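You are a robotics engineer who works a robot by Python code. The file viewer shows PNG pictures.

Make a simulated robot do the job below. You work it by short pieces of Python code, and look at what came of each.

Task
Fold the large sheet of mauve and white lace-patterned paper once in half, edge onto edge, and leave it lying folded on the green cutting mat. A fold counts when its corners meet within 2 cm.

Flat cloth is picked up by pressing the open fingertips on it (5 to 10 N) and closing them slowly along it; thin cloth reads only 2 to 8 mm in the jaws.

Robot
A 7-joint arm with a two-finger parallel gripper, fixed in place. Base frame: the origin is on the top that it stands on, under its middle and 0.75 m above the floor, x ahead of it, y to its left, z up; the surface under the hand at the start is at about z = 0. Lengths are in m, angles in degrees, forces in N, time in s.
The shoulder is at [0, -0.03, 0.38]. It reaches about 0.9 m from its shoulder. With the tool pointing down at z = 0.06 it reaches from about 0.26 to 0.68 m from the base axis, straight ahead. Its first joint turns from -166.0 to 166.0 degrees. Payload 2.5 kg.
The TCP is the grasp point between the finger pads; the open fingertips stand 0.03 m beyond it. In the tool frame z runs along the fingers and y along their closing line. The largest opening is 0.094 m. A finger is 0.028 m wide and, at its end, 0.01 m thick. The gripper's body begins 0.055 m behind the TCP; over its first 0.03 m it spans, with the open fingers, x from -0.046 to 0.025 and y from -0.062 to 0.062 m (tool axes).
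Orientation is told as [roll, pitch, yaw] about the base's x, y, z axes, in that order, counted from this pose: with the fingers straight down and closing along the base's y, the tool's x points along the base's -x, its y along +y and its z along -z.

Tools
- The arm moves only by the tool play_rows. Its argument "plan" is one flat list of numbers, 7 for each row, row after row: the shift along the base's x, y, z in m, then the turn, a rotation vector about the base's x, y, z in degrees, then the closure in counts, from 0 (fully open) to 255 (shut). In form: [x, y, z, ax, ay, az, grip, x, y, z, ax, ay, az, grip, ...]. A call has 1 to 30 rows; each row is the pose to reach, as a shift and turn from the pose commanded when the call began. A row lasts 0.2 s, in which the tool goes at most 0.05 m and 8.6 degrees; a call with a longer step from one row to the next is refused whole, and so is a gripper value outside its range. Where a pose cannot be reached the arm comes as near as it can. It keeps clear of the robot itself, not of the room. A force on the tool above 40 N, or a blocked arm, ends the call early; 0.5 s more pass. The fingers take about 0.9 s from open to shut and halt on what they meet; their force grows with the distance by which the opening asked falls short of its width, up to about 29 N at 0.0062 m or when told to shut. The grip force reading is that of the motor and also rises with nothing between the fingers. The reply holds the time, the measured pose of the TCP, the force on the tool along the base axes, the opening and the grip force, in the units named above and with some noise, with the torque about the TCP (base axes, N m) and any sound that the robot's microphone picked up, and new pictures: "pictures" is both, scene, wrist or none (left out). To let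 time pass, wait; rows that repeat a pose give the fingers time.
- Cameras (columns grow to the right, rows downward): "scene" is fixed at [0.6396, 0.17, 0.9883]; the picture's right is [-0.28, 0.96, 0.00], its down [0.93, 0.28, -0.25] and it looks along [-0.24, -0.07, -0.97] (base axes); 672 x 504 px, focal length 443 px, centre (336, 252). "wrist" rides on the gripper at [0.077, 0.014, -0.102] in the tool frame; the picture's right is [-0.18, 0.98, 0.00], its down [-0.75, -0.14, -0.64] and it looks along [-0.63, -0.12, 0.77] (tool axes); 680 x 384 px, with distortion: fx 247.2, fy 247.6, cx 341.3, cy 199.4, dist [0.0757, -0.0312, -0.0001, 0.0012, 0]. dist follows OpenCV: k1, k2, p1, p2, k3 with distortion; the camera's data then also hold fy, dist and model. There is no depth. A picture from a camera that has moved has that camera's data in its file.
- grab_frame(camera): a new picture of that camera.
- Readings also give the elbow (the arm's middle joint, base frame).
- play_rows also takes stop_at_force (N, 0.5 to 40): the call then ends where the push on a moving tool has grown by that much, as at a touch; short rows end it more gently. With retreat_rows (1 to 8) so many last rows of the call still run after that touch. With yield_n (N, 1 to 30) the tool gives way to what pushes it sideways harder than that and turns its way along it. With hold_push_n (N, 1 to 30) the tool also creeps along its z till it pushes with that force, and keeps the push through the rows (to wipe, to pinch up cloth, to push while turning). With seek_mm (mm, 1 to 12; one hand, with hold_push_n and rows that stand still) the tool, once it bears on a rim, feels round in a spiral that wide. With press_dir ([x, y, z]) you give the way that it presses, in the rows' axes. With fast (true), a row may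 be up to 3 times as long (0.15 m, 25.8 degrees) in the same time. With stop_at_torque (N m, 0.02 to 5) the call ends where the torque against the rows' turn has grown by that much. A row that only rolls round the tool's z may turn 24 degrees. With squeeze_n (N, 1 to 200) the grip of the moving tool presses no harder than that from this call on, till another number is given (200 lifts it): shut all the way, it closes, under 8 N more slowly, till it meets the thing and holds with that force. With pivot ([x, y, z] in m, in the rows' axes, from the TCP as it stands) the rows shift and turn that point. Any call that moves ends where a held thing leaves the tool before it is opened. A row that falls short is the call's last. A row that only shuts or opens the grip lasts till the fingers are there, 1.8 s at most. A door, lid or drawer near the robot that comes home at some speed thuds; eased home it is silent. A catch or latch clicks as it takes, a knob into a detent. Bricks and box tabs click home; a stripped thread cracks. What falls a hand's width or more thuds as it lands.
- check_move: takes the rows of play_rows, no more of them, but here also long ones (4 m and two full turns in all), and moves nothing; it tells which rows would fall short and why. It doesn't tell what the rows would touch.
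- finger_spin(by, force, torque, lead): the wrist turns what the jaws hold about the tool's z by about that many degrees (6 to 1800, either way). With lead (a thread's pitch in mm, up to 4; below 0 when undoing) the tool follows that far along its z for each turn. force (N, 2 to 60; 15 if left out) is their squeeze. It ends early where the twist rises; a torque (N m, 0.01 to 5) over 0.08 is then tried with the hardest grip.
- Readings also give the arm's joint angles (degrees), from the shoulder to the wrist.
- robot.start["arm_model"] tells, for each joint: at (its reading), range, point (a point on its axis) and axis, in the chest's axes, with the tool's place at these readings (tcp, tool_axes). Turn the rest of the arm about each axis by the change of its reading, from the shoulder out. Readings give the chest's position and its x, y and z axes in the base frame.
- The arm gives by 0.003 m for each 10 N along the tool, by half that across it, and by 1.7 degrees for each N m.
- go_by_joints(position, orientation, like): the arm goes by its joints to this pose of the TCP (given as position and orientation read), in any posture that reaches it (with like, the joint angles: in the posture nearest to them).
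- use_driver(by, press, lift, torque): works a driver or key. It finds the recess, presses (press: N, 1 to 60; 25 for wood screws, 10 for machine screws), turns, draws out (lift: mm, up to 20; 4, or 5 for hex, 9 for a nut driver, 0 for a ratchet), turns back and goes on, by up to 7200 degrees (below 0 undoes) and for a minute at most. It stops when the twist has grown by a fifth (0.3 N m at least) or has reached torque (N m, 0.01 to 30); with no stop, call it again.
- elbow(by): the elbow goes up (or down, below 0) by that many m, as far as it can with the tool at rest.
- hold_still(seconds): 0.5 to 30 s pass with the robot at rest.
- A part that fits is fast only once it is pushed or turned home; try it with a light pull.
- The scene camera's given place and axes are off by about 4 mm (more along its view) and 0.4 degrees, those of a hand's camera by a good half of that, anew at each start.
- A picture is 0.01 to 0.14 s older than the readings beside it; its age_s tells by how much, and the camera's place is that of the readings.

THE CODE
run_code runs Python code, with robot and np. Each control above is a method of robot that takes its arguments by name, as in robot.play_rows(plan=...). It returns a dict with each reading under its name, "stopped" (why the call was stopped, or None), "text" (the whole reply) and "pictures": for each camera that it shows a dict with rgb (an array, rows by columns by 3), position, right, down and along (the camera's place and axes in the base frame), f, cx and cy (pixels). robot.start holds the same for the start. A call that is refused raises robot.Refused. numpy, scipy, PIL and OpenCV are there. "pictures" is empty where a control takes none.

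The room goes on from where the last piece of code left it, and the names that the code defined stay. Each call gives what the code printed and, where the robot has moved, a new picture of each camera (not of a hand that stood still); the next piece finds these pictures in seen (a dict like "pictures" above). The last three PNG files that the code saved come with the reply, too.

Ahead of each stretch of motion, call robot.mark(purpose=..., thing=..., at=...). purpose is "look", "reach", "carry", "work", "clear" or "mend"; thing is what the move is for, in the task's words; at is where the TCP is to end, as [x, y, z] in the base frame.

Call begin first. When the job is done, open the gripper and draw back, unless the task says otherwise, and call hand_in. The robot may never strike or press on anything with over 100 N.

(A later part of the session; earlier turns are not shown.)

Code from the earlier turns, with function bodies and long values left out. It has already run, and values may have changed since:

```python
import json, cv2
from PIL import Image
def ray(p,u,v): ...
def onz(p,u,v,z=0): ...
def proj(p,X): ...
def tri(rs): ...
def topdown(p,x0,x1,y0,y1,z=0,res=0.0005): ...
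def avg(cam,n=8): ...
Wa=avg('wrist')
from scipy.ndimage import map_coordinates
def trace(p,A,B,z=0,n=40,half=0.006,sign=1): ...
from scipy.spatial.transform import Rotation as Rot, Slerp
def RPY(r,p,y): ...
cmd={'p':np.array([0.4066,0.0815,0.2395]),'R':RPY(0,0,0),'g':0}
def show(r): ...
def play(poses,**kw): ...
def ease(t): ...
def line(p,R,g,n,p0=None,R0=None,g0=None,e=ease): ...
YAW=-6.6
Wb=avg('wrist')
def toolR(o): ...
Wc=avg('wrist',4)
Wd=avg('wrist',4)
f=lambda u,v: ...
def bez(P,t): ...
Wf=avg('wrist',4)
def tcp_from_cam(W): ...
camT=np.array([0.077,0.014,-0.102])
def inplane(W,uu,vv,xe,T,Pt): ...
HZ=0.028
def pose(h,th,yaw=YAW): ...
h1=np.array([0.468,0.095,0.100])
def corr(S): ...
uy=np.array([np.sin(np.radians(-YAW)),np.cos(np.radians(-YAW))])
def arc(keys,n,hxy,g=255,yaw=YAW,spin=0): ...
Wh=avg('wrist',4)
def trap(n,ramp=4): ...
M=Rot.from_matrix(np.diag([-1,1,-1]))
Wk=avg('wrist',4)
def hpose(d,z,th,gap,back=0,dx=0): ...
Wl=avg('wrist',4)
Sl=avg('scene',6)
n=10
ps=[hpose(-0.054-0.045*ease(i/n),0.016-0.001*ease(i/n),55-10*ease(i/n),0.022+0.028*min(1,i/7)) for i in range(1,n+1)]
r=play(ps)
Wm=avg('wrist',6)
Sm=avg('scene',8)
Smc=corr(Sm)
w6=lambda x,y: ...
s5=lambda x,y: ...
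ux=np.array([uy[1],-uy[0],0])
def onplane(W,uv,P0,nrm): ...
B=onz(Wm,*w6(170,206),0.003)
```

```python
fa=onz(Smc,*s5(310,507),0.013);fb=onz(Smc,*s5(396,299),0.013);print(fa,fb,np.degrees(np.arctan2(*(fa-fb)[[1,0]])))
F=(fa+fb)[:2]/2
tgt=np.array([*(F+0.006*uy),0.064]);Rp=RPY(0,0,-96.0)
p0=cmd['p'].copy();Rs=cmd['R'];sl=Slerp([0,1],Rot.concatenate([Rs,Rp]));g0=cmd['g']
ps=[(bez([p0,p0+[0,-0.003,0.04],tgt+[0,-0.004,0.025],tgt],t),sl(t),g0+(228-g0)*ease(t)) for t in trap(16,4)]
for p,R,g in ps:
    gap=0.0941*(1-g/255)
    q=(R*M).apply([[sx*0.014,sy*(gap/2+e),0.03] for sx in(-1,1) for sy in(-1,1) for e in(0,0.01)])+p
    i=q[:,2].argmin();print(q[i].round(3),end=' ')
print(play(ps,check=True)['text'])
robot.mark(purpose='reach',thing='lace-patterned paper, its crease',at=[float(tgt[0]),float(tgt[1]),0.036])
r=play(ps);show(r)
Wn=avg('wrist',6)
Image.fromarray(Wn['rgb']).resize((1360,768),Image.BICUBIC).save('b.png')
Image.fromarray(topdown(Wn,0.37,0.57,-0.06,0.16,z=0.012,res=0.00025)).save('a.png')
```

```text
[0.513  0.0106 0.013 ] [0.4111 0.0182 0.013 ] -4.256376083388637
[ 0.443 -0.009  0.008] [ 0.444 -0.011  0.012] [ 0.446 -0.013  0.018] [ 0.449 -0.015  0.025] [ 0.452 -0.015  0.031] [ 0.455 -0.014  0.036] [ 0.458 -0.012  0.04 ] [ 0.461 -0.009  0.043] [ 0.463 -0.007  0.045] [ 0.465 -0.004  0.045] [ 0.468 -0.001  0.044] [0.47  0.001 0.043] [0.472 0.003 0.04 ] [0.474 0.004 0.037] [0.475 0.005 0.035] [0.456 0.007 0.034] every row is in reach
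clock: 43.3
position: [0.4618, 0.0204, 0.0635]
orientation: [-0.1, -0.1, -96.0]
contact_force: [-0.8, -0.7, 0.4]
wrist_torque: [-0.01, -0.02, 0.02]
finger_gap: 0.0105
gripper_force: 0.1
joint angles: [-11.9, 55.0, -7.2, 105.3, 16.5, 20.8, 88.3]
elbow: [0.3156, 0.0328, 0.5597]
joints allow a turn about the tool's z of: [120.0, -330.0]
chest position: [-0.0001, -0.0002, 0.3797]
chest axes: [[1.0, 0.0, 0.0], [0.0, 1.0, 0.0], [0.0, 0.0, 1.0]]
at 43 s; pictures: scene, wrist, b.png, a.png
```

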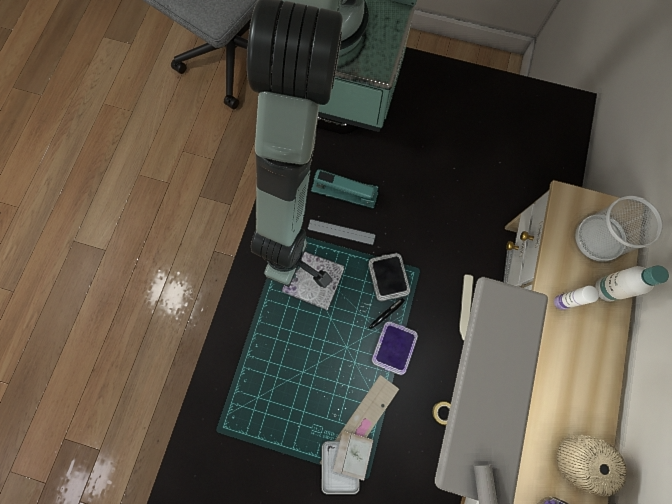

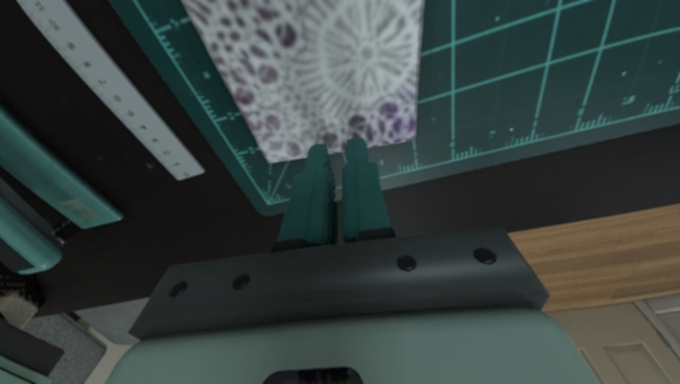

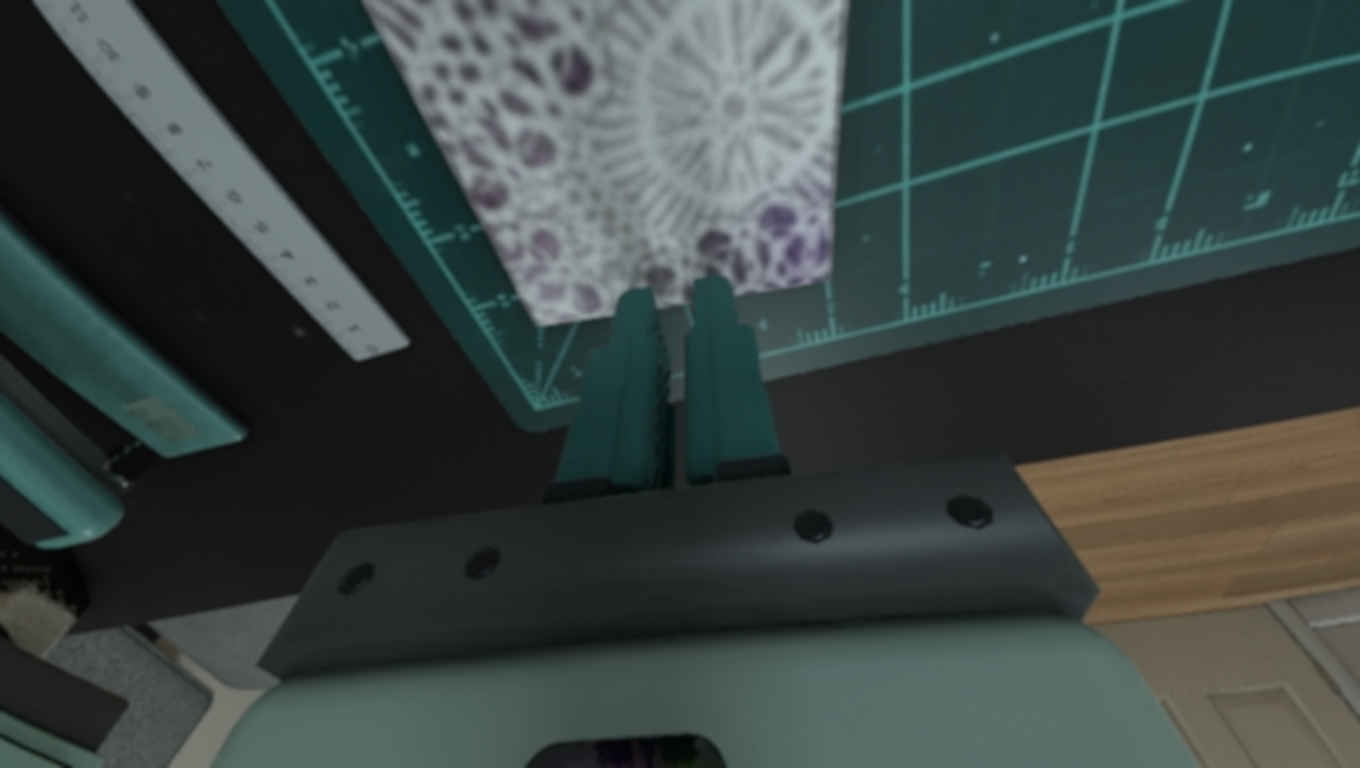

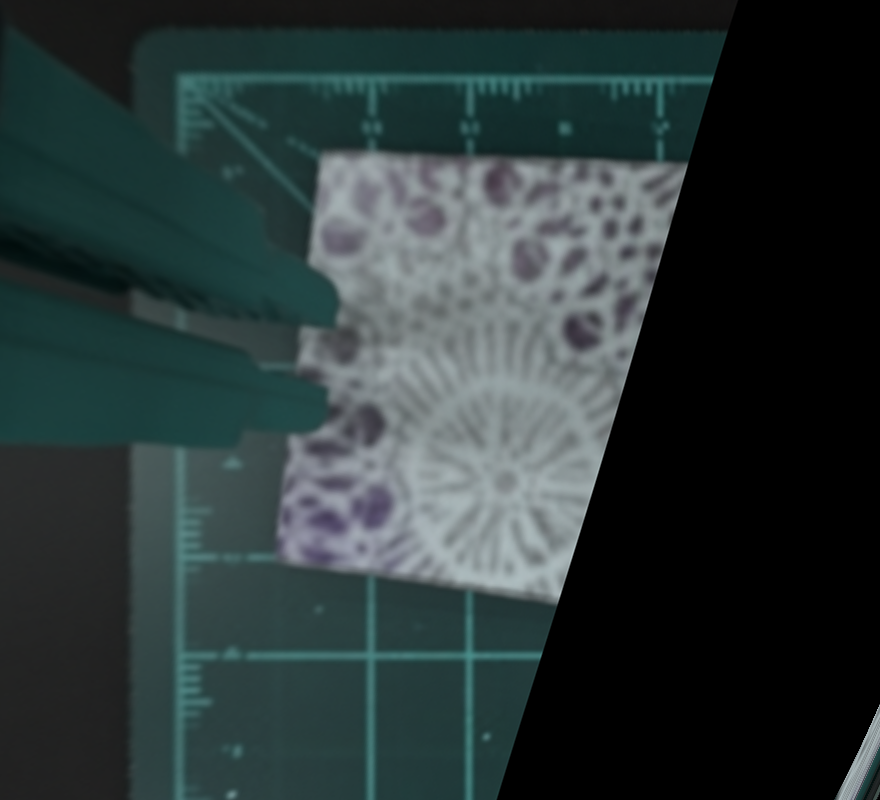

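```python
q=np.array([0.4612,0.0212])
robot.mark(purpose='work',thing='lace-patterned paper: press the crease flat',at=[float(q[0]),float(q[1]),0.035])
ps=[([*q,z],Rp,228) for z in(0.056,0.048,0.043,0.040,0.037,0.035,0.033,0.031,0.029)]
r=play(ps,stop_at_force=5);show(r)
Image.fromarray(avg('wrist',2)['rgb']).save('c.png')
cmd['p']=np.array([*q,r['position'][2]]);p=cmd['p'].copy()
if r['stopped'] and 0.031<p[2]<0.042:
    ps=[(p,Rp,228)]*5+[(p,Rp,g) for g in np.linspace(216,48,15)]+[(p,Rp,48)]*2
    r=play(ps,hold_push_n=12);show(r)
Wo=avg('wrist',4);So=avg('scene',6)
Image.fromarray(Wo['rgb']).resize((1360,768),Image.BICUBIC).save('b.png')
Image.fromarray(So['rgb'][190:350,220:420]).resize((1000,800),Image.BICUBIC).save('a.png')
```

```text
clock: 45.7
position: [0.461, 0.0236, 0.0348]
orientation: [-0.1, -0.1, -96.1]
contact_force: [-0.4, 0.1, 0.7]
wrist_torque: [-0.04, 0.03, -0.01]
finger_gap: 0.0105
gripper_force: 0.0
joint angles: [-11.4, 59.0, -6.3, 103.8, 17.2, 18.2, 87.8]
elbow: [0.3263, 0.0303, 0.5376]
joints allow a turn about the tool's z of: [120.0, -330.0]
chest position: [-0.0001, -0.0002, 0.3797]
chest axes: [[1.0, 0.0, 0.0], [0.0, 1.0, 0.0], [0.0, 0.0, 1.0]]
stopped in row 8: the force on the tool changed by as much as was asked; the commanded pose now lies on the row's line, as far along as the tool got
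clock: 50.2
position: [0.4633, 0.0227, 0.0336]
orientation: [-0.2, 0.0, -96.1]
contact_force: [5.0, -0.9, 12.2]
mean force: [1.94, -0.67, 11.0]
wrist_torque: [0.13, 0.37, -0.03]
finger_gap: 0.0753
gripper_force: 0.0
joint angles: [-11.3, 59.2, -6.2, 103.3, 17.5, 18.5, 87.6]
elbow: [0.3293, 0.0314, 0.5354]
joints allow a turn about the tool's z of: [120.0, -330.0]
chest position: [-0.0001, -0.0002, 0.3797]
chest axes: [[1.0, 0.0, 0.0002], [0.0, 1.0, 0.0], [-0.0002, 0.0, 1.0]]
at 50 s; pictures: scene, wrist, c.png, b.png, a.png
```

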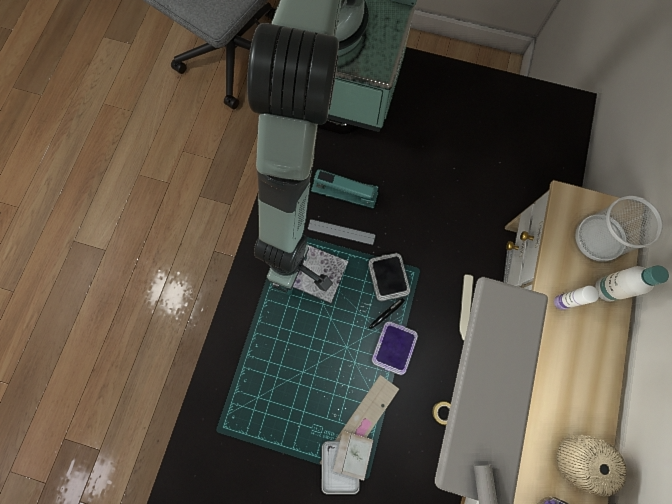

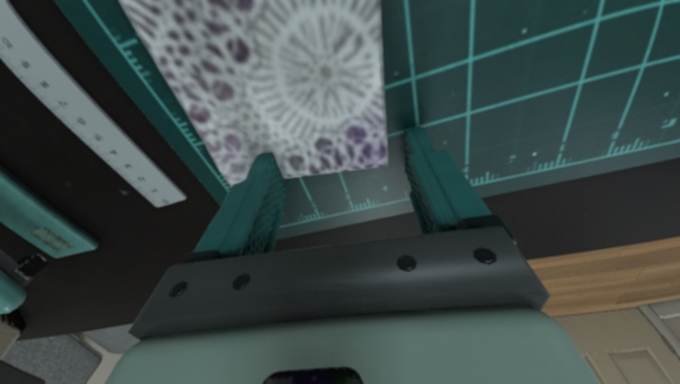

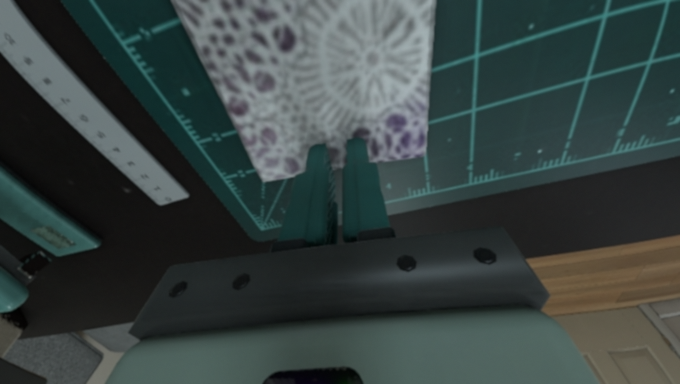

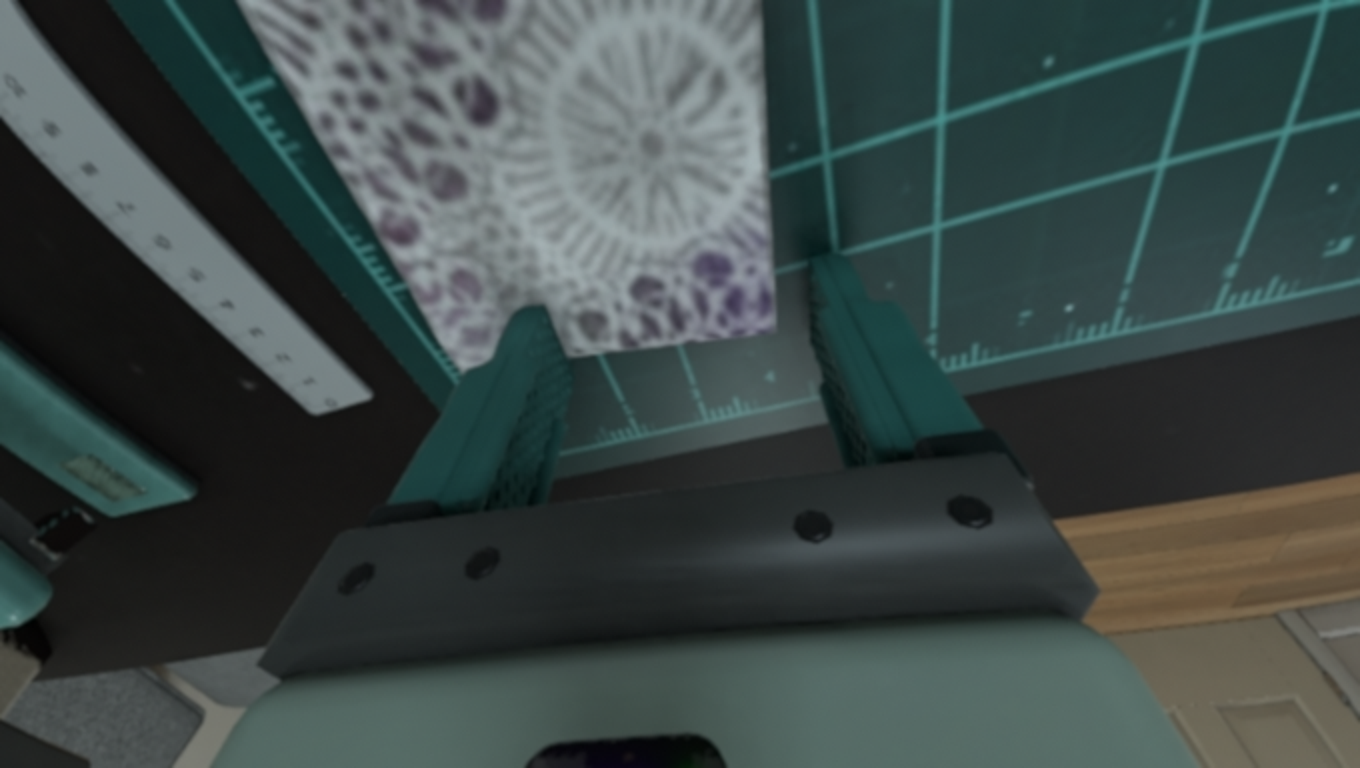

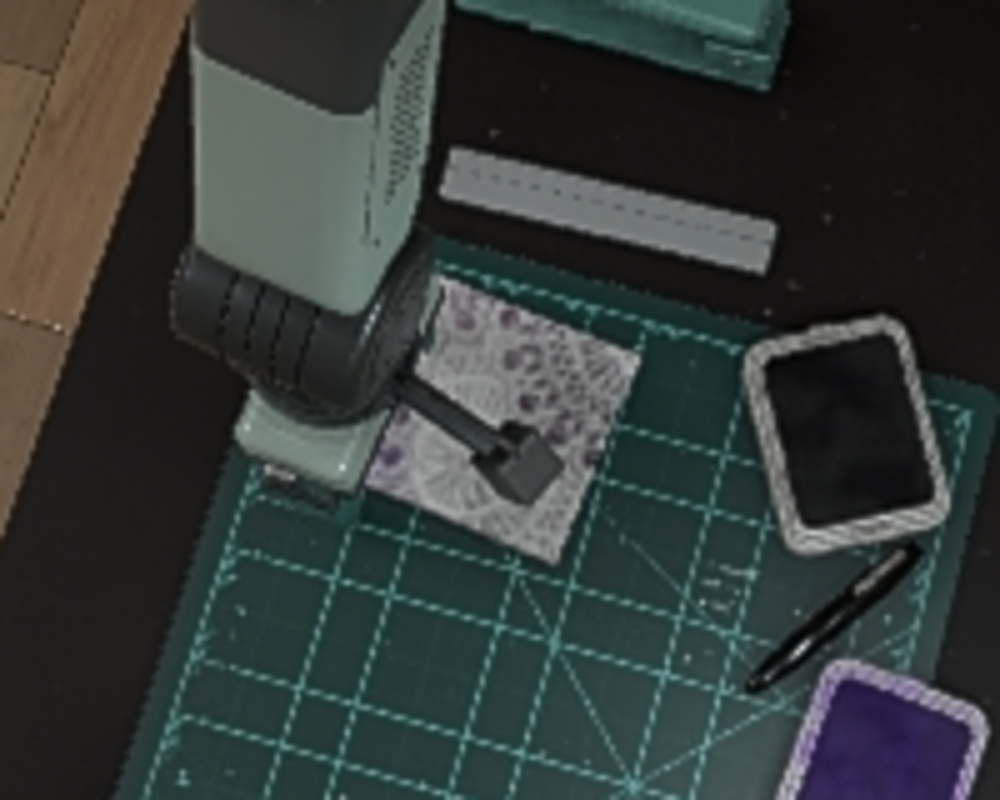

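```python
e1=onz(Wo,776/2-.25,329/2-.25,0.006);e2=onz(Wo,570/2-.25,358/2-.25,0.006);print(e1,e2,np.degrees(np.arctan2(*(e1-e2)[[1,0]])))
dirf=(e1-e2)/np.linalg.norm(e1-e2);mid=e1-dirf*0.0517;print('mid',mid)
tgt=np.array([mid[0]+0.002,mid[1]+0.008,0.066])
cmd['p']=np.array([0.4615,0.0215,0.0305]);p0=cmd['p'].copy()
Rq=RPY(0,0,-90+np.degrees(np.arctan2(*(e1-e2)[[1,0]])));sl=Slerp([0,1],Rot.concatenate([Rp,Rq]))
ps=[(bez([p0,p0+[0,0,0.032],tgt],ease(i/7)),sl(max(0,(i-3)/4)),48+(118-48)*max(0,(i-3)/4)) for i in range(1,8)]
robot.mark(purpose='reach',thing='lace-patterned paper, the unpressed end of its crease',at=[float(x) for x in tgt])
r=play(ps);show(r)
Wp=avg('wrist',6);Sp=avg('scene',6)
Image.fromarray(Wp['rgb']).resize((1360,768),Image.BICUBIC).save('b.png')
Image.fromarray(topdown(Wp,0.35,0.55,-0.06,0.16,z=0.012,res=0.00025)).save('a.png')
def profile(W,x0,x1,ys,zref=0.012):
    g=W['rgb'].astype(float)[...,0];out=[]
    xs=np.arange(x0,x1,0.0002)
    for y in ys:
        prof=0
        for e in(-0.001,0,0.001):
            uv=proj(W,np.c_[xs,y+e-0.1*(xs-xs.mean()),np.full(len(xs),zref)])
            prof=prof+map_coordinates(g,[uv[:,1],uv[:,0]],order=1)/3
        ok=prof>92
        idx=np.where(ok)[0]
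        if len(idx)<50: continue
        w=(xs[idx.max()]-xs[idx.min()])*np.sqrt(1.01);cz=W['position'][2]
        z=cz-(cz-zref)*0.1034/w;k=(cz-z)/(cz-zref)
        out.append((W['position'][1]+(y-W['position'][1])*k,z,xs[idx.min()],xs[idx.max()]))
    return np.array(out)
print(profile(Wn,0.395,0.535,np.arange(0.03,0.09,0.008)))
print(profile(Wp,0.378,0.52,np.arange(0.04,0.11,0.008)))
```

```text
[0.4908 0.0124 0.006 ] [0.4258 0.0206 0.006 ] -7.174196839503299
mid [0.4395 0.0189 0.006 ]
clock: 51.9
position: [0.4402, 0.029, 0.0638]
orientation: [0.2, 0.0, -97.2]
contact_force: [0.1, -0.1, -0.2]
wrist_torque: [-0.01, -0.03, -0.03]
finger_gap: 0.0503
gripper_force: 0.0
joint angles: [-13.0, 53.4, -6.8, 110.2, 18.4, 17.3, 88.4]
elbow: [0.3092, 0.037, 0.567]
joints allow a turn about the tool's z of: [120.0, -330.0]
chest position: [-0.0001, -0.0002, 0.3797]
chest axes: [[1.0, 0.0, 0.0], [0.0, 1.0, 0.0], [0.0, 0.0, 1.0]]
[[0.0308 0.0139 0.4084 0.5126]
 [0.0385 0.0133 0.4092 0.513 ]
 [0.0466 0.0139 0.4102 0.5144]
 [0.055  0.0157 0.41   0.5154]
 [0.0629 0.0159 0.4112 0.5168]
 [0.0712 0.019  0.4104 0.5182]
 [0.079  0.0201 0.4104 0.519 ]
 [0.086  0.0122 0.4106 0.5136]]
[[ 0.0404  0.0131  0.3846  0.4882]
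 [ 0.0483  0.0128  0.386   0.4894]
 [ 0.0568  0.0145  0.3856  0.4902]
 [ 0.0605 -0.0019  0.3972  0.4916]
 [ 0.0731  0.0174  0.3864  0.493 ]
 [ 0.081   0.0185  0.3864  0.4938]
 [ 0.0888  0.0202  0.3868  0.4954]
 [ 0.0946 -0.0198  0.3884  0.4738]
 [ 0.1056 -0.211   0.3876  0.4298]]
at 52 s; pictures: scene, wrist, b.png, a.png
```

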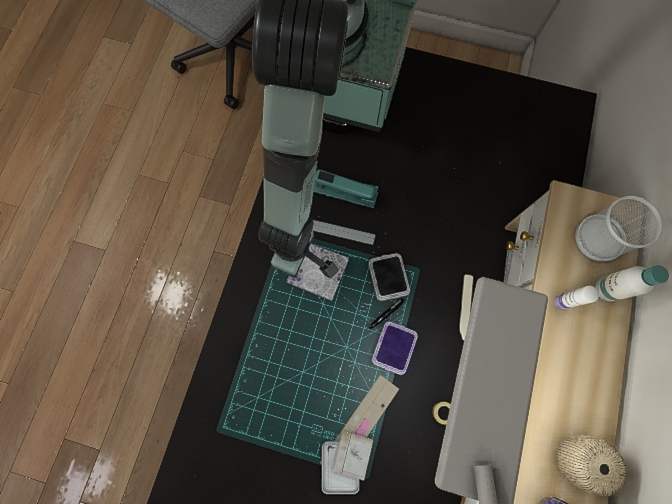

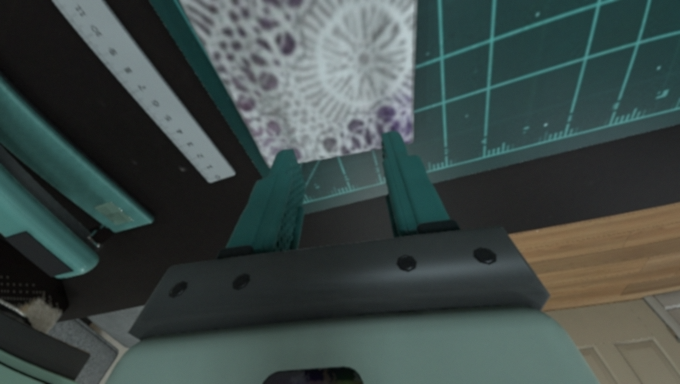

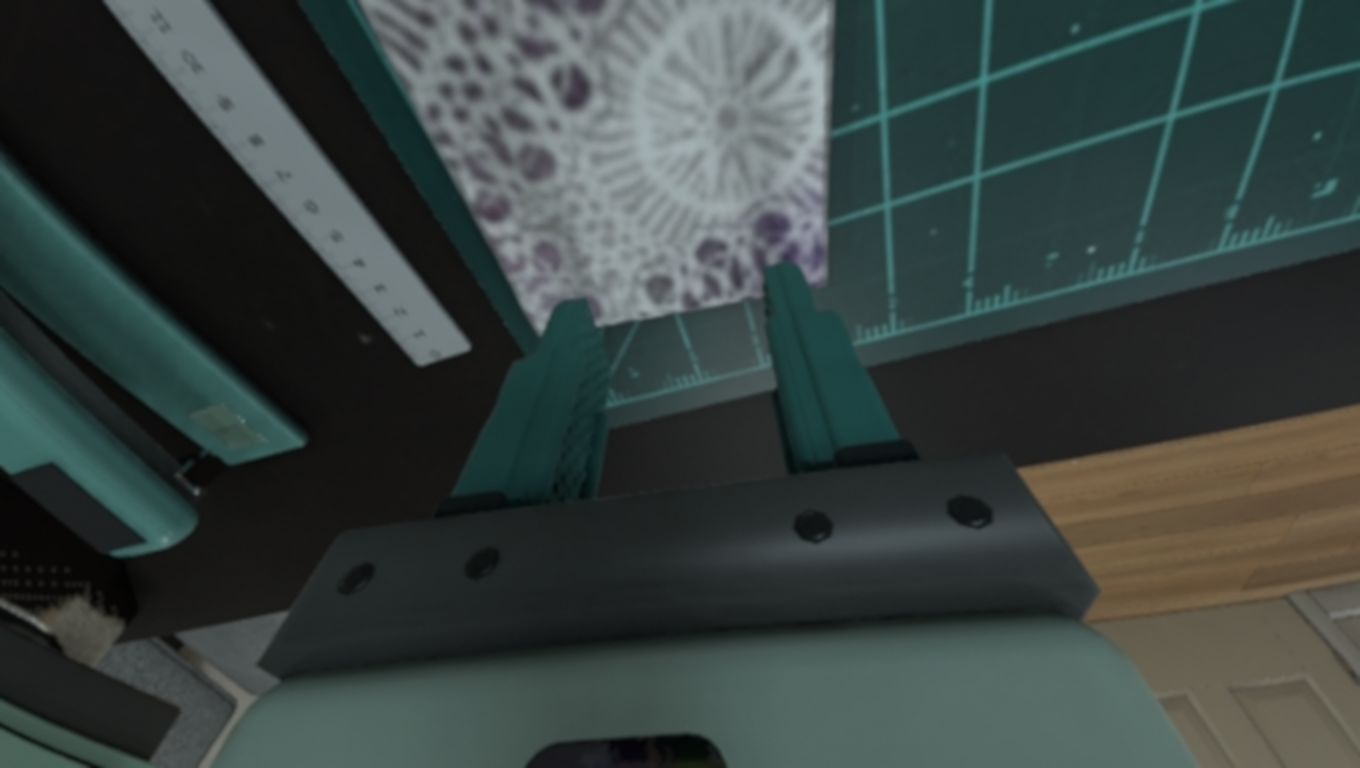

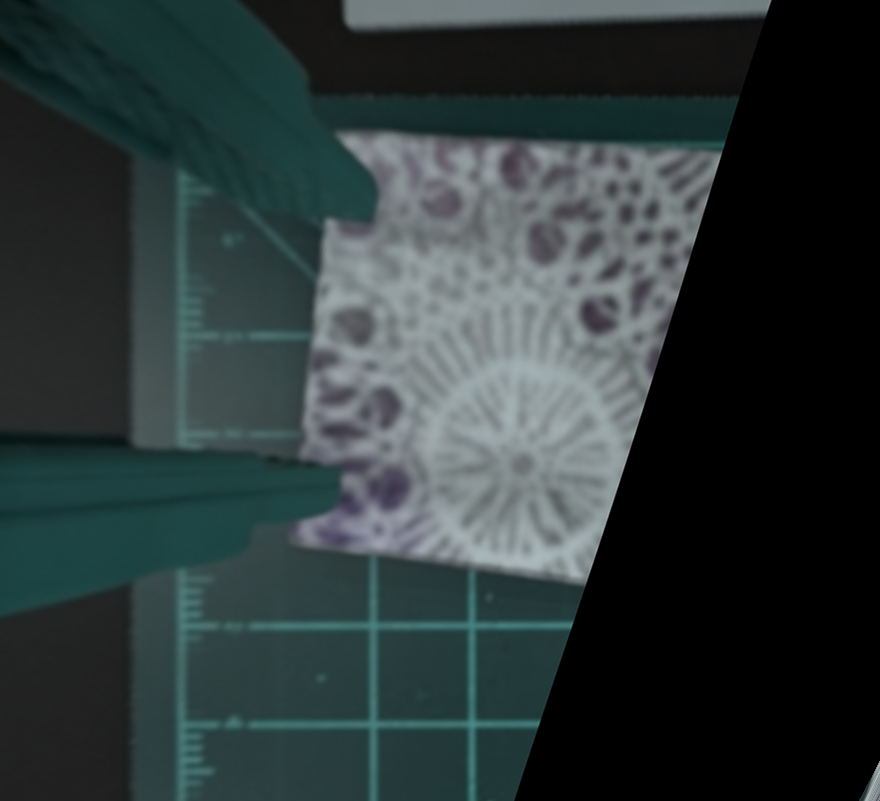

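```python
from scipy.optimize import least_squares
from scipy.ndimage import gaussian_filter
ZM=0.003
KS=[0,2,3,5,6,8,9]
def withpose(W,v):
    Q=dict(W);Rr=Rot.from_rotvec(v[3:6])
    Q['position']=W['position']+v[:3]
    Rc=np.stack([W['right'],W['down'],W['along']],1);U,_,Vt=np.linalg.svd(Rc);Rc=Rr.as_matrix()@U@Vt
    Q['right'],Q['down'],Q['along']=Rc.T
    return Q
def fproj(p,X):
    X=np.atleast_2d(X)-p['position'];z=X@p['along'];x=X@p['right']/z;y=X@p['down']/z
    if 'dist' in p:
        k1,k2,p1,p2,_=p['dist'];r2=x*x+y*y;k=1+k1*r2+k2*r2*r2
        x,y=x*k+2*p1*x*y+p2*(r2+2*x*x),y*k+p1*(r2+2*y*y)+2*p2*x*y
        x=np.where((r2>2.6)|(z<0),99,x)
    return np.stack([p['cx']+p['f']*x,p['cy']+p.get('fy',p['f'])*y],1)
def linepts(W,gx,gy,pitch,half=0.006):
    im=W['rgb'].astype(float);G=im[...,1];Rr=im[...,0];out=[]
    ds=np.linspace(-half,half,49)
    for ax in(0,1):
        for k in KS:
            for t in np.arange(0.45,9,0.34):
                if min(abs(t-j) for j in KS)<0.25: continue
                P=np.zeros((49,3));P[:,2]=ZM
                P[:,ax]=(gx,gy)[ax]+k*pitch+ds;P[:,1-ax]=(gx,gy)[1-ax]+t*pitch
                uv=fproj(W,P)
                if uv[:,0].min()<2 or uv[:,0].max()>im.shape[1]-3 or uv[:,1].min()<2 or uv[:,1].max()>im.shape[0]-3: continue
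                if np.linalg.norm(uv[0]-uv[-1])<6*half/0.006: continue
                g=map_coordinates(G,[uv[:,1],uv[:,0]],order=1);rr=map_coordinates(Rr,[uv[:,1],uv[:,0]],order=1)
                if (g-rr).min()<10: continue
                b=np.median(g);i=g.argmax()
                if g[i]-b<15 or i<5 or i>43: continue
                w=np.clip(g-(b+g[i])/2,0,None);idx=np.where(w>0)[0]
                if idx.max()-idx.min()+1!=len(idx): continue
                out.append((ax,k,*(uv*w[:,None]).sum(0)/w.sum()))
    return np.array(out)
def rays(W,uv):
    K=np.array([[W['f'],0,W['cx']],[0,W.get('fy',W['f']),W['cy']],[0,0,1]])
    xy=cv2.undistortPoints(np.array(uv,float).reshape(-1,1,2),K,np.array(W.get('dist',np.zeros(5)),float))[:,0]
    return xy
def resid(W,obs,xy,gx,gy,pitch):
    d=W['along']+xy[:,:1]*W['right']+xy[:,1:]*W['down'];t=(ZM-W['position'][2])/d[:,2];X=W['position']+d*t[:,None]
    ax=obs[:,0].astype(int);e=X[np.arange(len(X)),ax]-(np.array([gx,gy])[ax]+obs[:,1]*pitch)
    return e/(t*np.linalg.norm(d,axis=1))*247
views=dict(a=Wa,b=Wb,c=Wc,f=Wf,h=Wh,k=Wk,l=Wl,m=Wm,n=Wn,o=Wo,p=Wp,d=Wd)
def he(W,hv,v):
    Rc=np.stack([W['right'],W['down'],W['along']],1)
    return withpose(W,np.r_[Rc@hv[:3]+v[:3],Rc@hv[3:]+v[3:]])
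x=np.r_[0.385,-0.0216,0.0254,np.zeros(6+6*len(views))]
for it in range(3):
    obs={k:linepts(he(W,x[3:9],x[9+6*i:15+6*i]),*x[:3],half=(0.008,0.006,0.005)[it]) for i,(k,W) in enumerate(views.items())}
    xys={k:rays(views[k],o[:,2:]) for k,o in obs.items()}
    def F_(x):
        rs=[resid(he(W,x[3:9],x[9+6*i:15+6*i]),obs[k],xys[k],*x[:3])/0.4 for i,(k,W) in enumerate(views.items())]
        return np.r_[np.concatenate(rs),x[3:6]/0.003,x[6:9]/0.005,(x[9:].reshape(-1,6)/np.r_[[0.0006]*3,[0.002]*3]).ravel()]
    sol=least_squares(F_,x,loss='soft_l1',x_scale=0.001);x=sol.x
    print(x[:9],np.median(abs(sol.fun)),{k:len(o) for k,o in obs.items()})
GRID=x[:3].copy();HE=x[3:9].copy()
cal={k:he(W,HE,x[9+6*i:15+6*i]) for i,(k,W) in enumerate(views.items())}
print(x[9:].reshape(-1,6)*1000)
Image.fromarray(topdown(cal['b'],0.35,0.55,-0.13,0.18,z=ZM+0.0005,res=0.00025)).save('a.png')
```

```text
[ 0.3846 -0.0201  0.0252  0.0015 -0.0008  0.0008  0.0025 -0.0029 -0.0031] 0.6230438593227448 {'a': 92, 'b': 70, 'c': 59, 'f': 68, 'h': 93, 'k': 81, 'l': 46, 'm': 31, 'n': 54, 'o': 54, 'p': 55, 'd': 56}
[ 0.3846 -0.0202  0.0252  0.0013 -0.0007  0.0007  0.0027 -0.0029 -0.0026] 0.6206955987899196 {'a': 97, 'b': 78, 'c': 67, 'f': 72, 'h': 99, 'k': 82, 'l': 47, 'm': 36, 'n': 53, 'o': 56, 'p': 54, 'd': 64}
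[ 0.3846 -0.0202  0.0252  0.0013 -0.0007  0.0007  0.0028 -0.0028 -0.0026] 0.6168061040955667 {'a': 93, 'b': 81, 'c': 70, 'f': 74, 'h': 95, 'k': 77, 'l': 46, 'm': 33, 'n': 52, 'o': 57, 'p': 54, 'd': 69}
[[ 0.1369  0.1494  0.0204  1.4267 -0.3942  1.2173]
 [-0.0158  0.6656 -0.1743  0.0921  1.2518 -1.6978]
 [ 0.0813 -0.3425  0.0355 -0.0812  0.8962 -0.3373]
 [-0.7373  0.9045  0.0386  0.6957  2.2131 -1.7463]
 [ 0.1512  0.1226 -0.0528 -0.7164 -0.1024 -0.6511]
 [ 0.4216  0.0232  2.1012  1.6045 -3.1671  2.2541]
 [-0.1259 -0.3351  0.4147 -2.2874 -0.2757  0.4289]
 [ 0.3165  0.1421 -0.2392 -1.8366 -0.4097  1.3361]
 [-0.8029  0.0106 -0.2527 -0.9316  1.3975  1.222 ]
 [-0.6129 -0.5546 -0.1835 -0.545   1.8144 -0.7676]
 [ 1.3777 -0.3687 -0.753  -1.0061  0.1909 -0.6162]
 [-0.0219 -0.0718  0.5595 -0.0929  0.5077 -1.5682]]
at 52 s; pictures: a.png
```

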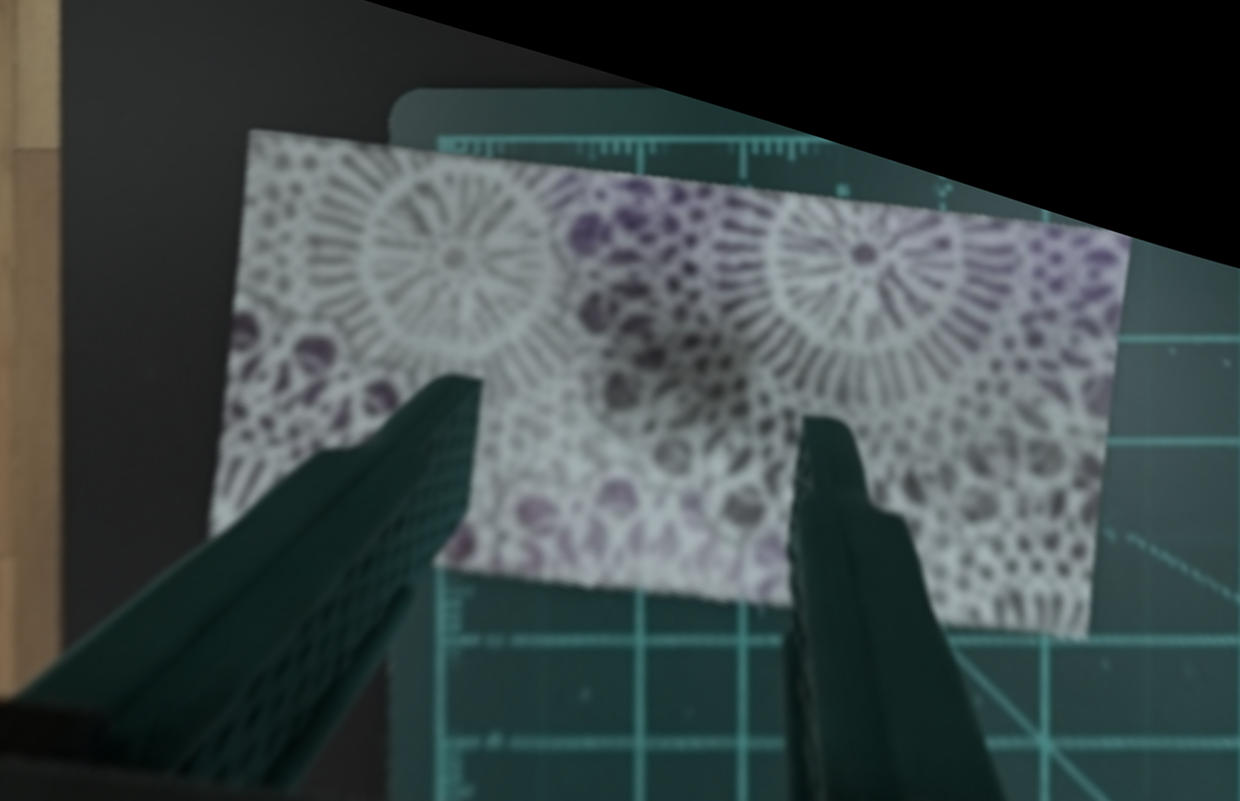

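```python
ZP=ZM+0.0005
A1=np.array([0.35+129*.00025,-0.13+250*.00025]);A2=np.array([0.35+235*.00025,-0.13+1131*.00025]);A3=np.array([0.35+638*.00025,-0.13+1088*.00025])
eu=(A2-A1)/np.linalg.norm(A2-A1);ev=np.array([eu[1],-eu[0]]);LEN=np.linalg.norm(A2-A1);WID=(A3-A2)@ev;print(LEN,WID)
MID=(A1+A2)/2+ev*WID/2
def flatpts(S,Tt): return np.c_[MID-S[:,None]*eu+Tt[:,None]*ev,np.full(len(S),ZP)]
def gray(W): return np.log(W['rgb'].astype(float)[...,1]+5)
def samp(img,uv): return map_coordinates(img,[uv[:,1],uv[:,0]],order=1,mode='nearest')
ss=np.arange(0.002,LEN/2-0.001,0.001);tt=np.arange(-WID/2+0.0015,WID/2-0.001,0.001)
SS,TT=np.meshgrid(ss,tt);shp=SS.shape
def grab(W,X):
    uv=fproj(W,X);im=W['rgb'].astype(float)
    ok=(uv[:,0]>1)&(uv[:,0]<im.shape[1]-2)&(uv[:,1]>1)&(uv[:,1]<im.shape[0]-2)
    rr=samp(im[...,0],uv);gg=samp(im[...,1],uv)
    ok&=~((rr<0.72*gg)|(rr<35))
    return np.log(gg+5).reshape(shp),ok.reshape(shp)
from scipy.ndimage import binary_erosion
def bp(I,ok,s1,s2=6):
    w=ok.astype(float);f=lambda s:gaussian_filter(I*w,s)/(gaussian_filter(w,s)+1e-6)
    return f(s1)-f(s2)
Ib,okb=grab(cal['b'],flatpts(SS.ravel(),TT.ravel()));okb=binary_erosion(okb,iterations=2,border_value=1)
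Ia,oka=grab(cal['a'],flatpts(SS.ravel(),TT.ravel()))
KN=np.linspace(0,LEN/2,9)
def surf(v,S,Tt):
    x0,y0,z0,yaw,tw0,tw1=v[:6];sl=v[6:14]
    a=np.r_[0,np.cumsum(np.cos(sl))*KN[1]];h=np.r_[0,np.cumsum(np.sin(sl))*KN[1]]
    aa=np.interp(S,KN,a);hh=np.interp(S,KN,h)+Tt*(tw0+(tw1-tw0)*S/KN[-1])
    U=np.array([np.sin(yaw),np.cos(yaw)]);V=-np.array([U[1],-U[0]])
    return np.c_[np.array([x0,y0])+aa[:,None]*U+Tt[:,None]*V,z0+hh]
def fit(Ws,v0,sigs=(3,2,1.2)):
    v=np.array(v0,float)
    for s1 in sigs:
        ref=np.where(okb,bp(Ib,okb,s1,s1+5),bp(Ia,oka,s1,s1+5))
        oks=[binary_erosion(grab(W,surf(v,SS.ravel(),TT.ravel()))[1],iterations=3,border_value=1) for W in Ws]
        def F_(v):
            X=surf(v,SS.ravel(),TT.ravel());rs=[]
            for W,ok in zip(Ws,oks):
                I=bp(grab(W,X)[0],ok,s1,s1+5)[ok];Rf=ref[ok]
                rs.append((I/I.std()-Rf/Rf.std())[::2])
            return np.r_[np.concatenate(rs),np.diff(v[6:14])*25,v[4:6]*20]
        sol=least_squares(F_,v,x_scale=np.r_[[0.001]*3,[0.02]*11],diff_step=None,loss='soft_l1',max_nfev=40);v=sol.x
    X=surf(v,KN,0*KN)
    print('rms',sol.fun.std().round(2),'xy',v[:2],'yaw',np.degrees(v[3]).round(1),'twist',np.degrees(v[4:6]).round(1),'slopes',np.degrees(v[6:]).round(1),'h above mat mm',((X[:,2]-ZM)*1000).round(1))
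    return v
v0=[0.461,0.015,0.012,np.radians(6),0,0]+[0.12]*8
v1=fit([cal['m'],cal['n']],v0);fit([cal['m']],v1,(1.2,));fit([cal['n']],v1,(1.2,))
v2=v1.copy();v2[:2]+=[-0.0225,0.004];v2=fit([cal['p']],v2)
ims=[np.where(okb,Ib,Ia)]+[grab(cal[k],surf(v,SS.ravel(),TT.ravel()))[0] for k,v in(('m',v1),('n',v1),('p',v2))]
Image.fromarray(np.clip(np.exp(np.hstack(ims))*1.3,0,255).astype(np.uint8)).resize((shp[1]*12,shp[0]*3),Image.BICUBIC).save('a.png')
print('bottom corner',onz(cal['m'],*w6(170,206),ZP),surf(v1,np.array([LEN/2]*2),np.array([-WID/2,WID/2])))
```

```text
0.22183848291042743 0.1013127307991681
rms 0.37 xy [0.459  0.0156] yaw 6.8 twist [-0.3  0. ] slopes [ 7.9  5.9 10.7  8.4  7.7  7.9  7.5  7.3] h above mat mm [ 9.3 11.3 12.7 15.3 17.3 19.1 21.  22.8 24.6]
rms 0.29 xy [0.4589 0.0159] yaw 6.9 twist [-0.4 -0.1] slopes [10.2  6.8 10.1  8.5  7.7  7.9  7.5  7.2] h above mat mm [ 8.6 11.1 12.7 15.2 17.2 19.1 20.9 22.8 24.5]
rms 0.39 xy [0.459  0.0155] yaw 6.6 twist [-1.3  1.4] slopes [-1.9 -0.1 13.2  8.   6.2  5.5  5.5  5.5] h above mat mm [12.1 11.7 11.7 14.8 16.8 18.3 19.6 20.9 22.3]
rms 0.44 xy [0.4368 0.0192] yaw 6.8 twist [-0.7  2.5] slopes [-3.  -2.1 10.6  6.8  4.3  3.6  3.3  3.3] h above mat mm [12.  11.3 10.8 13.3 15.  16.  16.9 17.7 18.5]
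bottom corner [0.5204 0.1178 0.0035] [[0.5223 0.1187 0.0276]
 [0.4217 0.1307 0.0276]]
at 52 s; pictures: a.png
```

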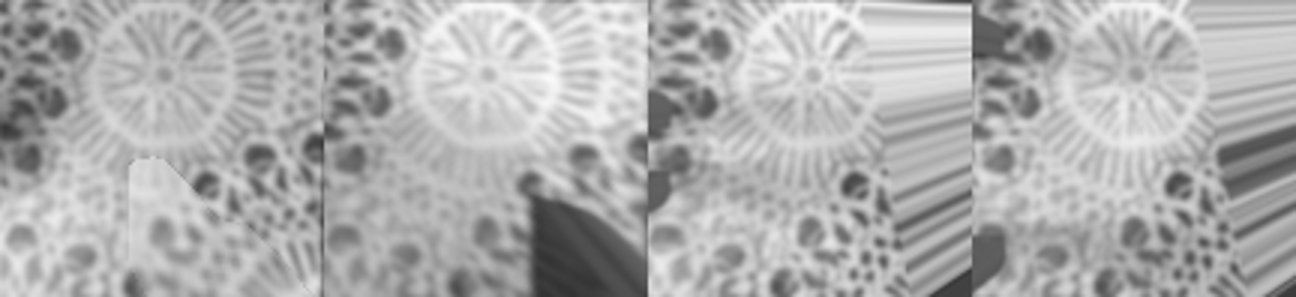

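```python
def sync(W,R=None):
    R=cmd['R'] if R is None else R
    cmd['p']=W['position']-(R*M).apply(camT)
sync(Wp);print(cmd['p'],r['position'])
cmd['p']=(cmd['p']+np.array(r['position']))/2
yw=v2[3];uf=np.array([np.sin(yw),np.cos(yw)]);ef=np.array([uf[1],-uf[0]])
Rq=RPY(0,0,-90-np.degrees(yw))
cnt=lambda gap:255*(1-gap/0.0941)
base=v2[:2]+0.009*uf
q=base-0.035*ef
robot.mark(purpose='reach',thing='lace-patterned paper, the near end of its crease',at=[float(q[0]),float(q[1]),0.035])
p0=cmd['p'].copy();g0=cmd['g']
ps=[(bez([p0,[*q,0.064],[*q,0.05]],ease(i/7)),Rq,g0+(cnt(0.006)-g0)*min(1,i/5)) for i in range(1,8)]
r=play(ps)
ps=[([*q,z],Rq,cnt(0.006)) for z in(0.044,0.040,0.037,0.035,0.033,0.031,0.029)]
r=play(ps,stop_at_force=5);show(r)
cmd['p']=np.array([*q,r['position'][2]]);z=cmd['p'][2]
if r['stopped'] and 0.031<z<0.042:
    robot.mark(purpose='work',thing='lace-patterned paper: run a fingertip along the crease',at=[float(base[0]),float(base[1]),0.034])
    ps=[([*q,z],Rq,cnt(0.006))]*6+[([*(q+ef*(g-0.006)/2),z],Rq,cnt(g)) for g in np.linspace(0.0095,0.076,20)]
    ps+=[ps[-1]]*2
    r=play(ps,hold_push_n=22);show(r)
Wq=avg('wrist',4);Sq=avg('scene',6)
Image.fromarray(Wq['rgb']).resize((1360,768),Image.BICUBIC).save('b.png')
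```

```text
[0.4396 0.0283 0.0651] [0.4402, 0.029, 0.0638]
clock: 55.5
position: [0.4051, 0.033, 0.0346]
orientation: [0.3, 0.0, -96.7]
contact_force: [-0.3, -0.9, 0.6]
wrist_torque: [0.0, -0.02, 0.01]
finger_gap: 0.0057
gripper_force: 0.1
joint angles: [-11.8, 55.9, -3.7, 115.6, 19.8, 8.9, 86.9]
elbow: [0.3159, 0.0319, 0.5548]
joints allow a turn about the tool's z of: [130.0, -340.0]
chest position: [-0.0001, -0.0002, 0.3797]
chest axes: [[1.0, 0.0, 0.0], [0.0, 1.0, 0.0], [0.0, 0.0, 1.0]]
stopped in row 7: the force on the tool changed by as much as was asked; the commanded pose now lies on the row's line, as far along as the tool got
clock: 61.4
position: [0.4374, 0.0285, 0.0341]
orientation: [0.6, 0.1, -96.7]
contact_force: [-8.6, 0.1, 24.6]
mean force: [-7.79, 0.82, 21.63]
wrist_torque: [0.06, -0.53, 0.01]
finger_gap: 0.0749
gripper_force: 0.1
joint angles: [-12.1, 57.6, -5.4, 109.3, 19.8, 13.2, 86.7]
elbow: [0.3241, 0.0365, 0.5455]
joints allow a turn about the tool's z of: [130.0, -340.0]
chest position: [-0.0002, -0.0002, 0.3797]
chest axes: [[1.0, 0.0, 0.0004], [0.0, 1.0, 0.0], [-0.0004, 0.0, 1.0]]
at 61 s; pictures: scene, wrist, b.png
```

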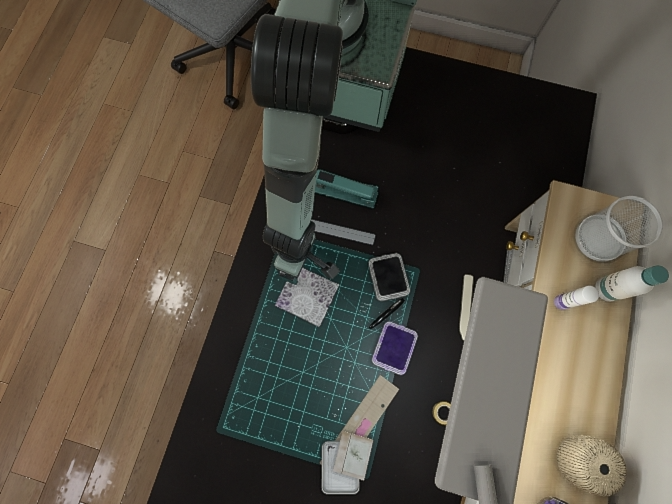

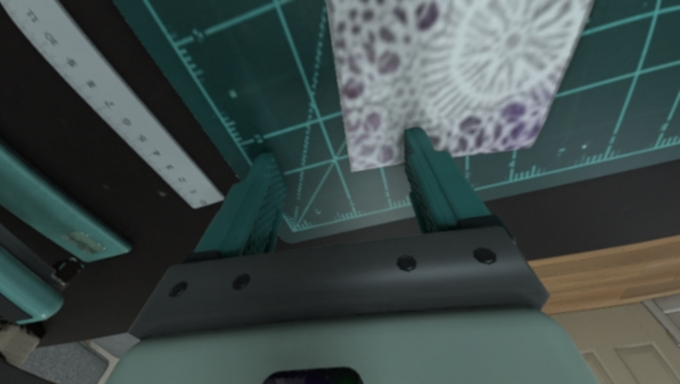

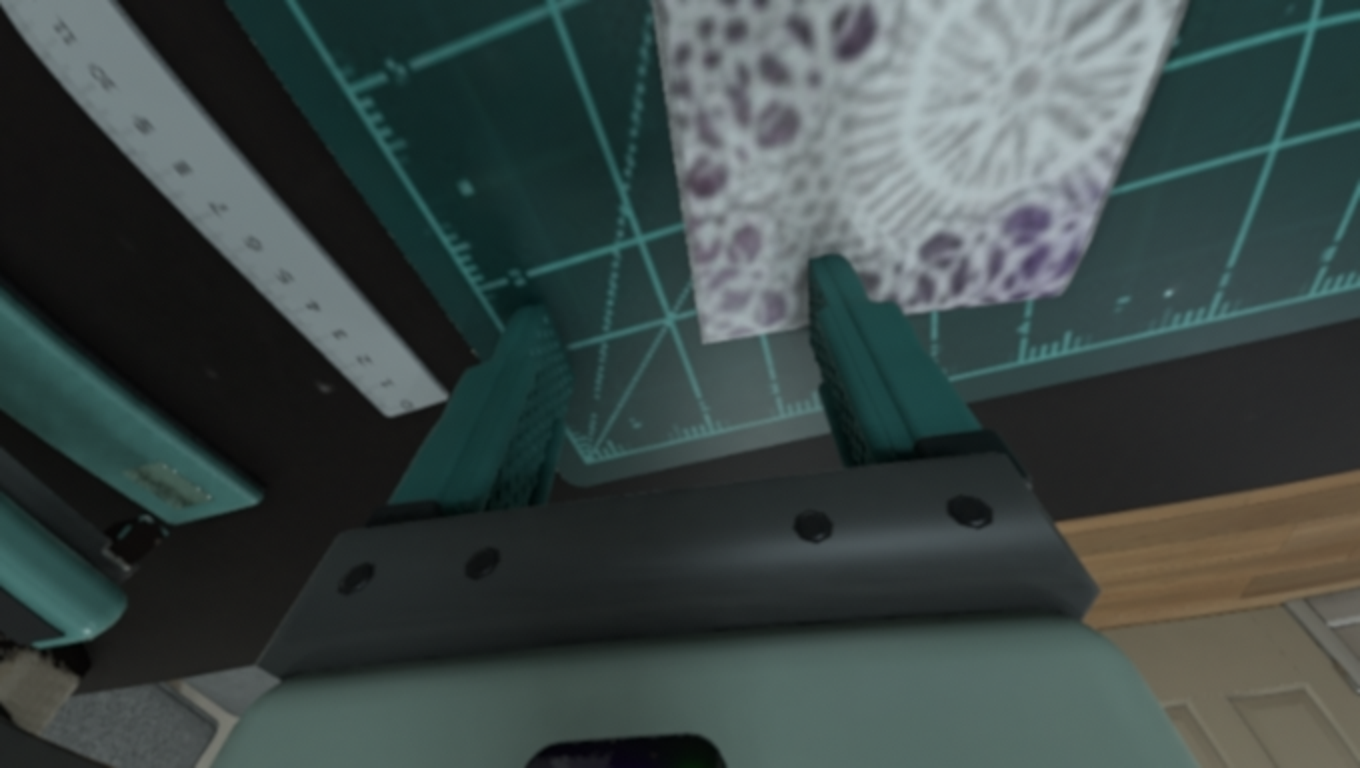

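```python
cmd['p']=np.array([0.4385,0.028,0.0265]);p0=cmd['p'].copy();g0=cmd['g']
tgt=np.array([0.44,0.075,0.13]);Rh=RPY(0,0,-6.8);sl=Slerp([0,1],Rot.concatenate([Rq,Rh]))
n=17;rot=np.r_[np.zeros(3),trap(14,3)]
ps=[(bez([p0,p0+[0,0,0.085],tgt],ease(i/n)*0.6+0.4*np.sin(np.pi/2*i/n)),sl(rot[i-1]),g0*(1-rot[i-1])) for i in range(1,n+1)]
print([round(p[0][2],3) for p in ps])
robot.mark(purpose='clear',thing='lace-patterned paper',at=[float(x) for x in tgt])
r=play(ps);show(r)
Wr=avg('wrist',8);Sr=avg('scene',6)
Image.fromarray(Wr['rgb']).resize((1360,768),Image.BICUBIC).save('b.png')
def calib(W):
    v=np.zeros(6)
    for half in(0.007,0.005):
        o=linepts(he(W,HE,v),*GRID,half=half);xy=rays(W,o[:,2:])
        v=least_squares(lambda v:np.r_[resid(he(W,HE,v),o,xy,*GRID)/0.4,v/np.r_[[0.0006]*3,[0.002]*3]],v,loss='soft_l1',x_scale=0.001).x
    print('calib',len(o),v*1000);return he(W,HE,v)
cr=calib(Wr)
Image.fromarray(topdown(cr,0.40,0.60,-0.04,0.18,z=ZP,res=0.0002)).save('a.png')
```

```text
[np.float64(0.034), np.float64(0.042), np.float64(0.052), np.float64(0.062), np.float64(0.072), np.float64(0.082), np.float64(0.091), np.float64(0.099), np.float64(0.107), np.float64(0.113), np.float64(0.118), np.float64(0.122), np.float64(0.125), np.float64(0.127), np.float64(0.129), np.float64(0.13), np.float64(0.13)]
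clock: 65.2
position: [0.4409, 0.075, 0.1277]
orientation: [0.2, 0.0, -6.9]
contact_force: [0.7, -0.1, -0.7]
wrist_torque: [-0.01, 0.01, 0.04]
finger_gap: 0.0928
gripper_force: 0.1
joint angles: [-6.7, 45.1, 8.5, 110.7, -14.1, 25.1, 32.4]
elbow: [0.2821, 0.0114, 0.6123]
joints allow a turn about the tool's z of: [210.0, -250.0]
chest position: [-0.0001, -0.0002, 0.3797]
chest axes: [[1.0, 0.0, 0.0], [0.0, 1.0, 0.0], [0.0, 0.0, 1.0]]
calib 116 [-0.5901 -0.1302  0.7989 -0.8719  1.379  -1.196 ]
at 65 s; pictures: scene, wrist, b.png, a.png
```

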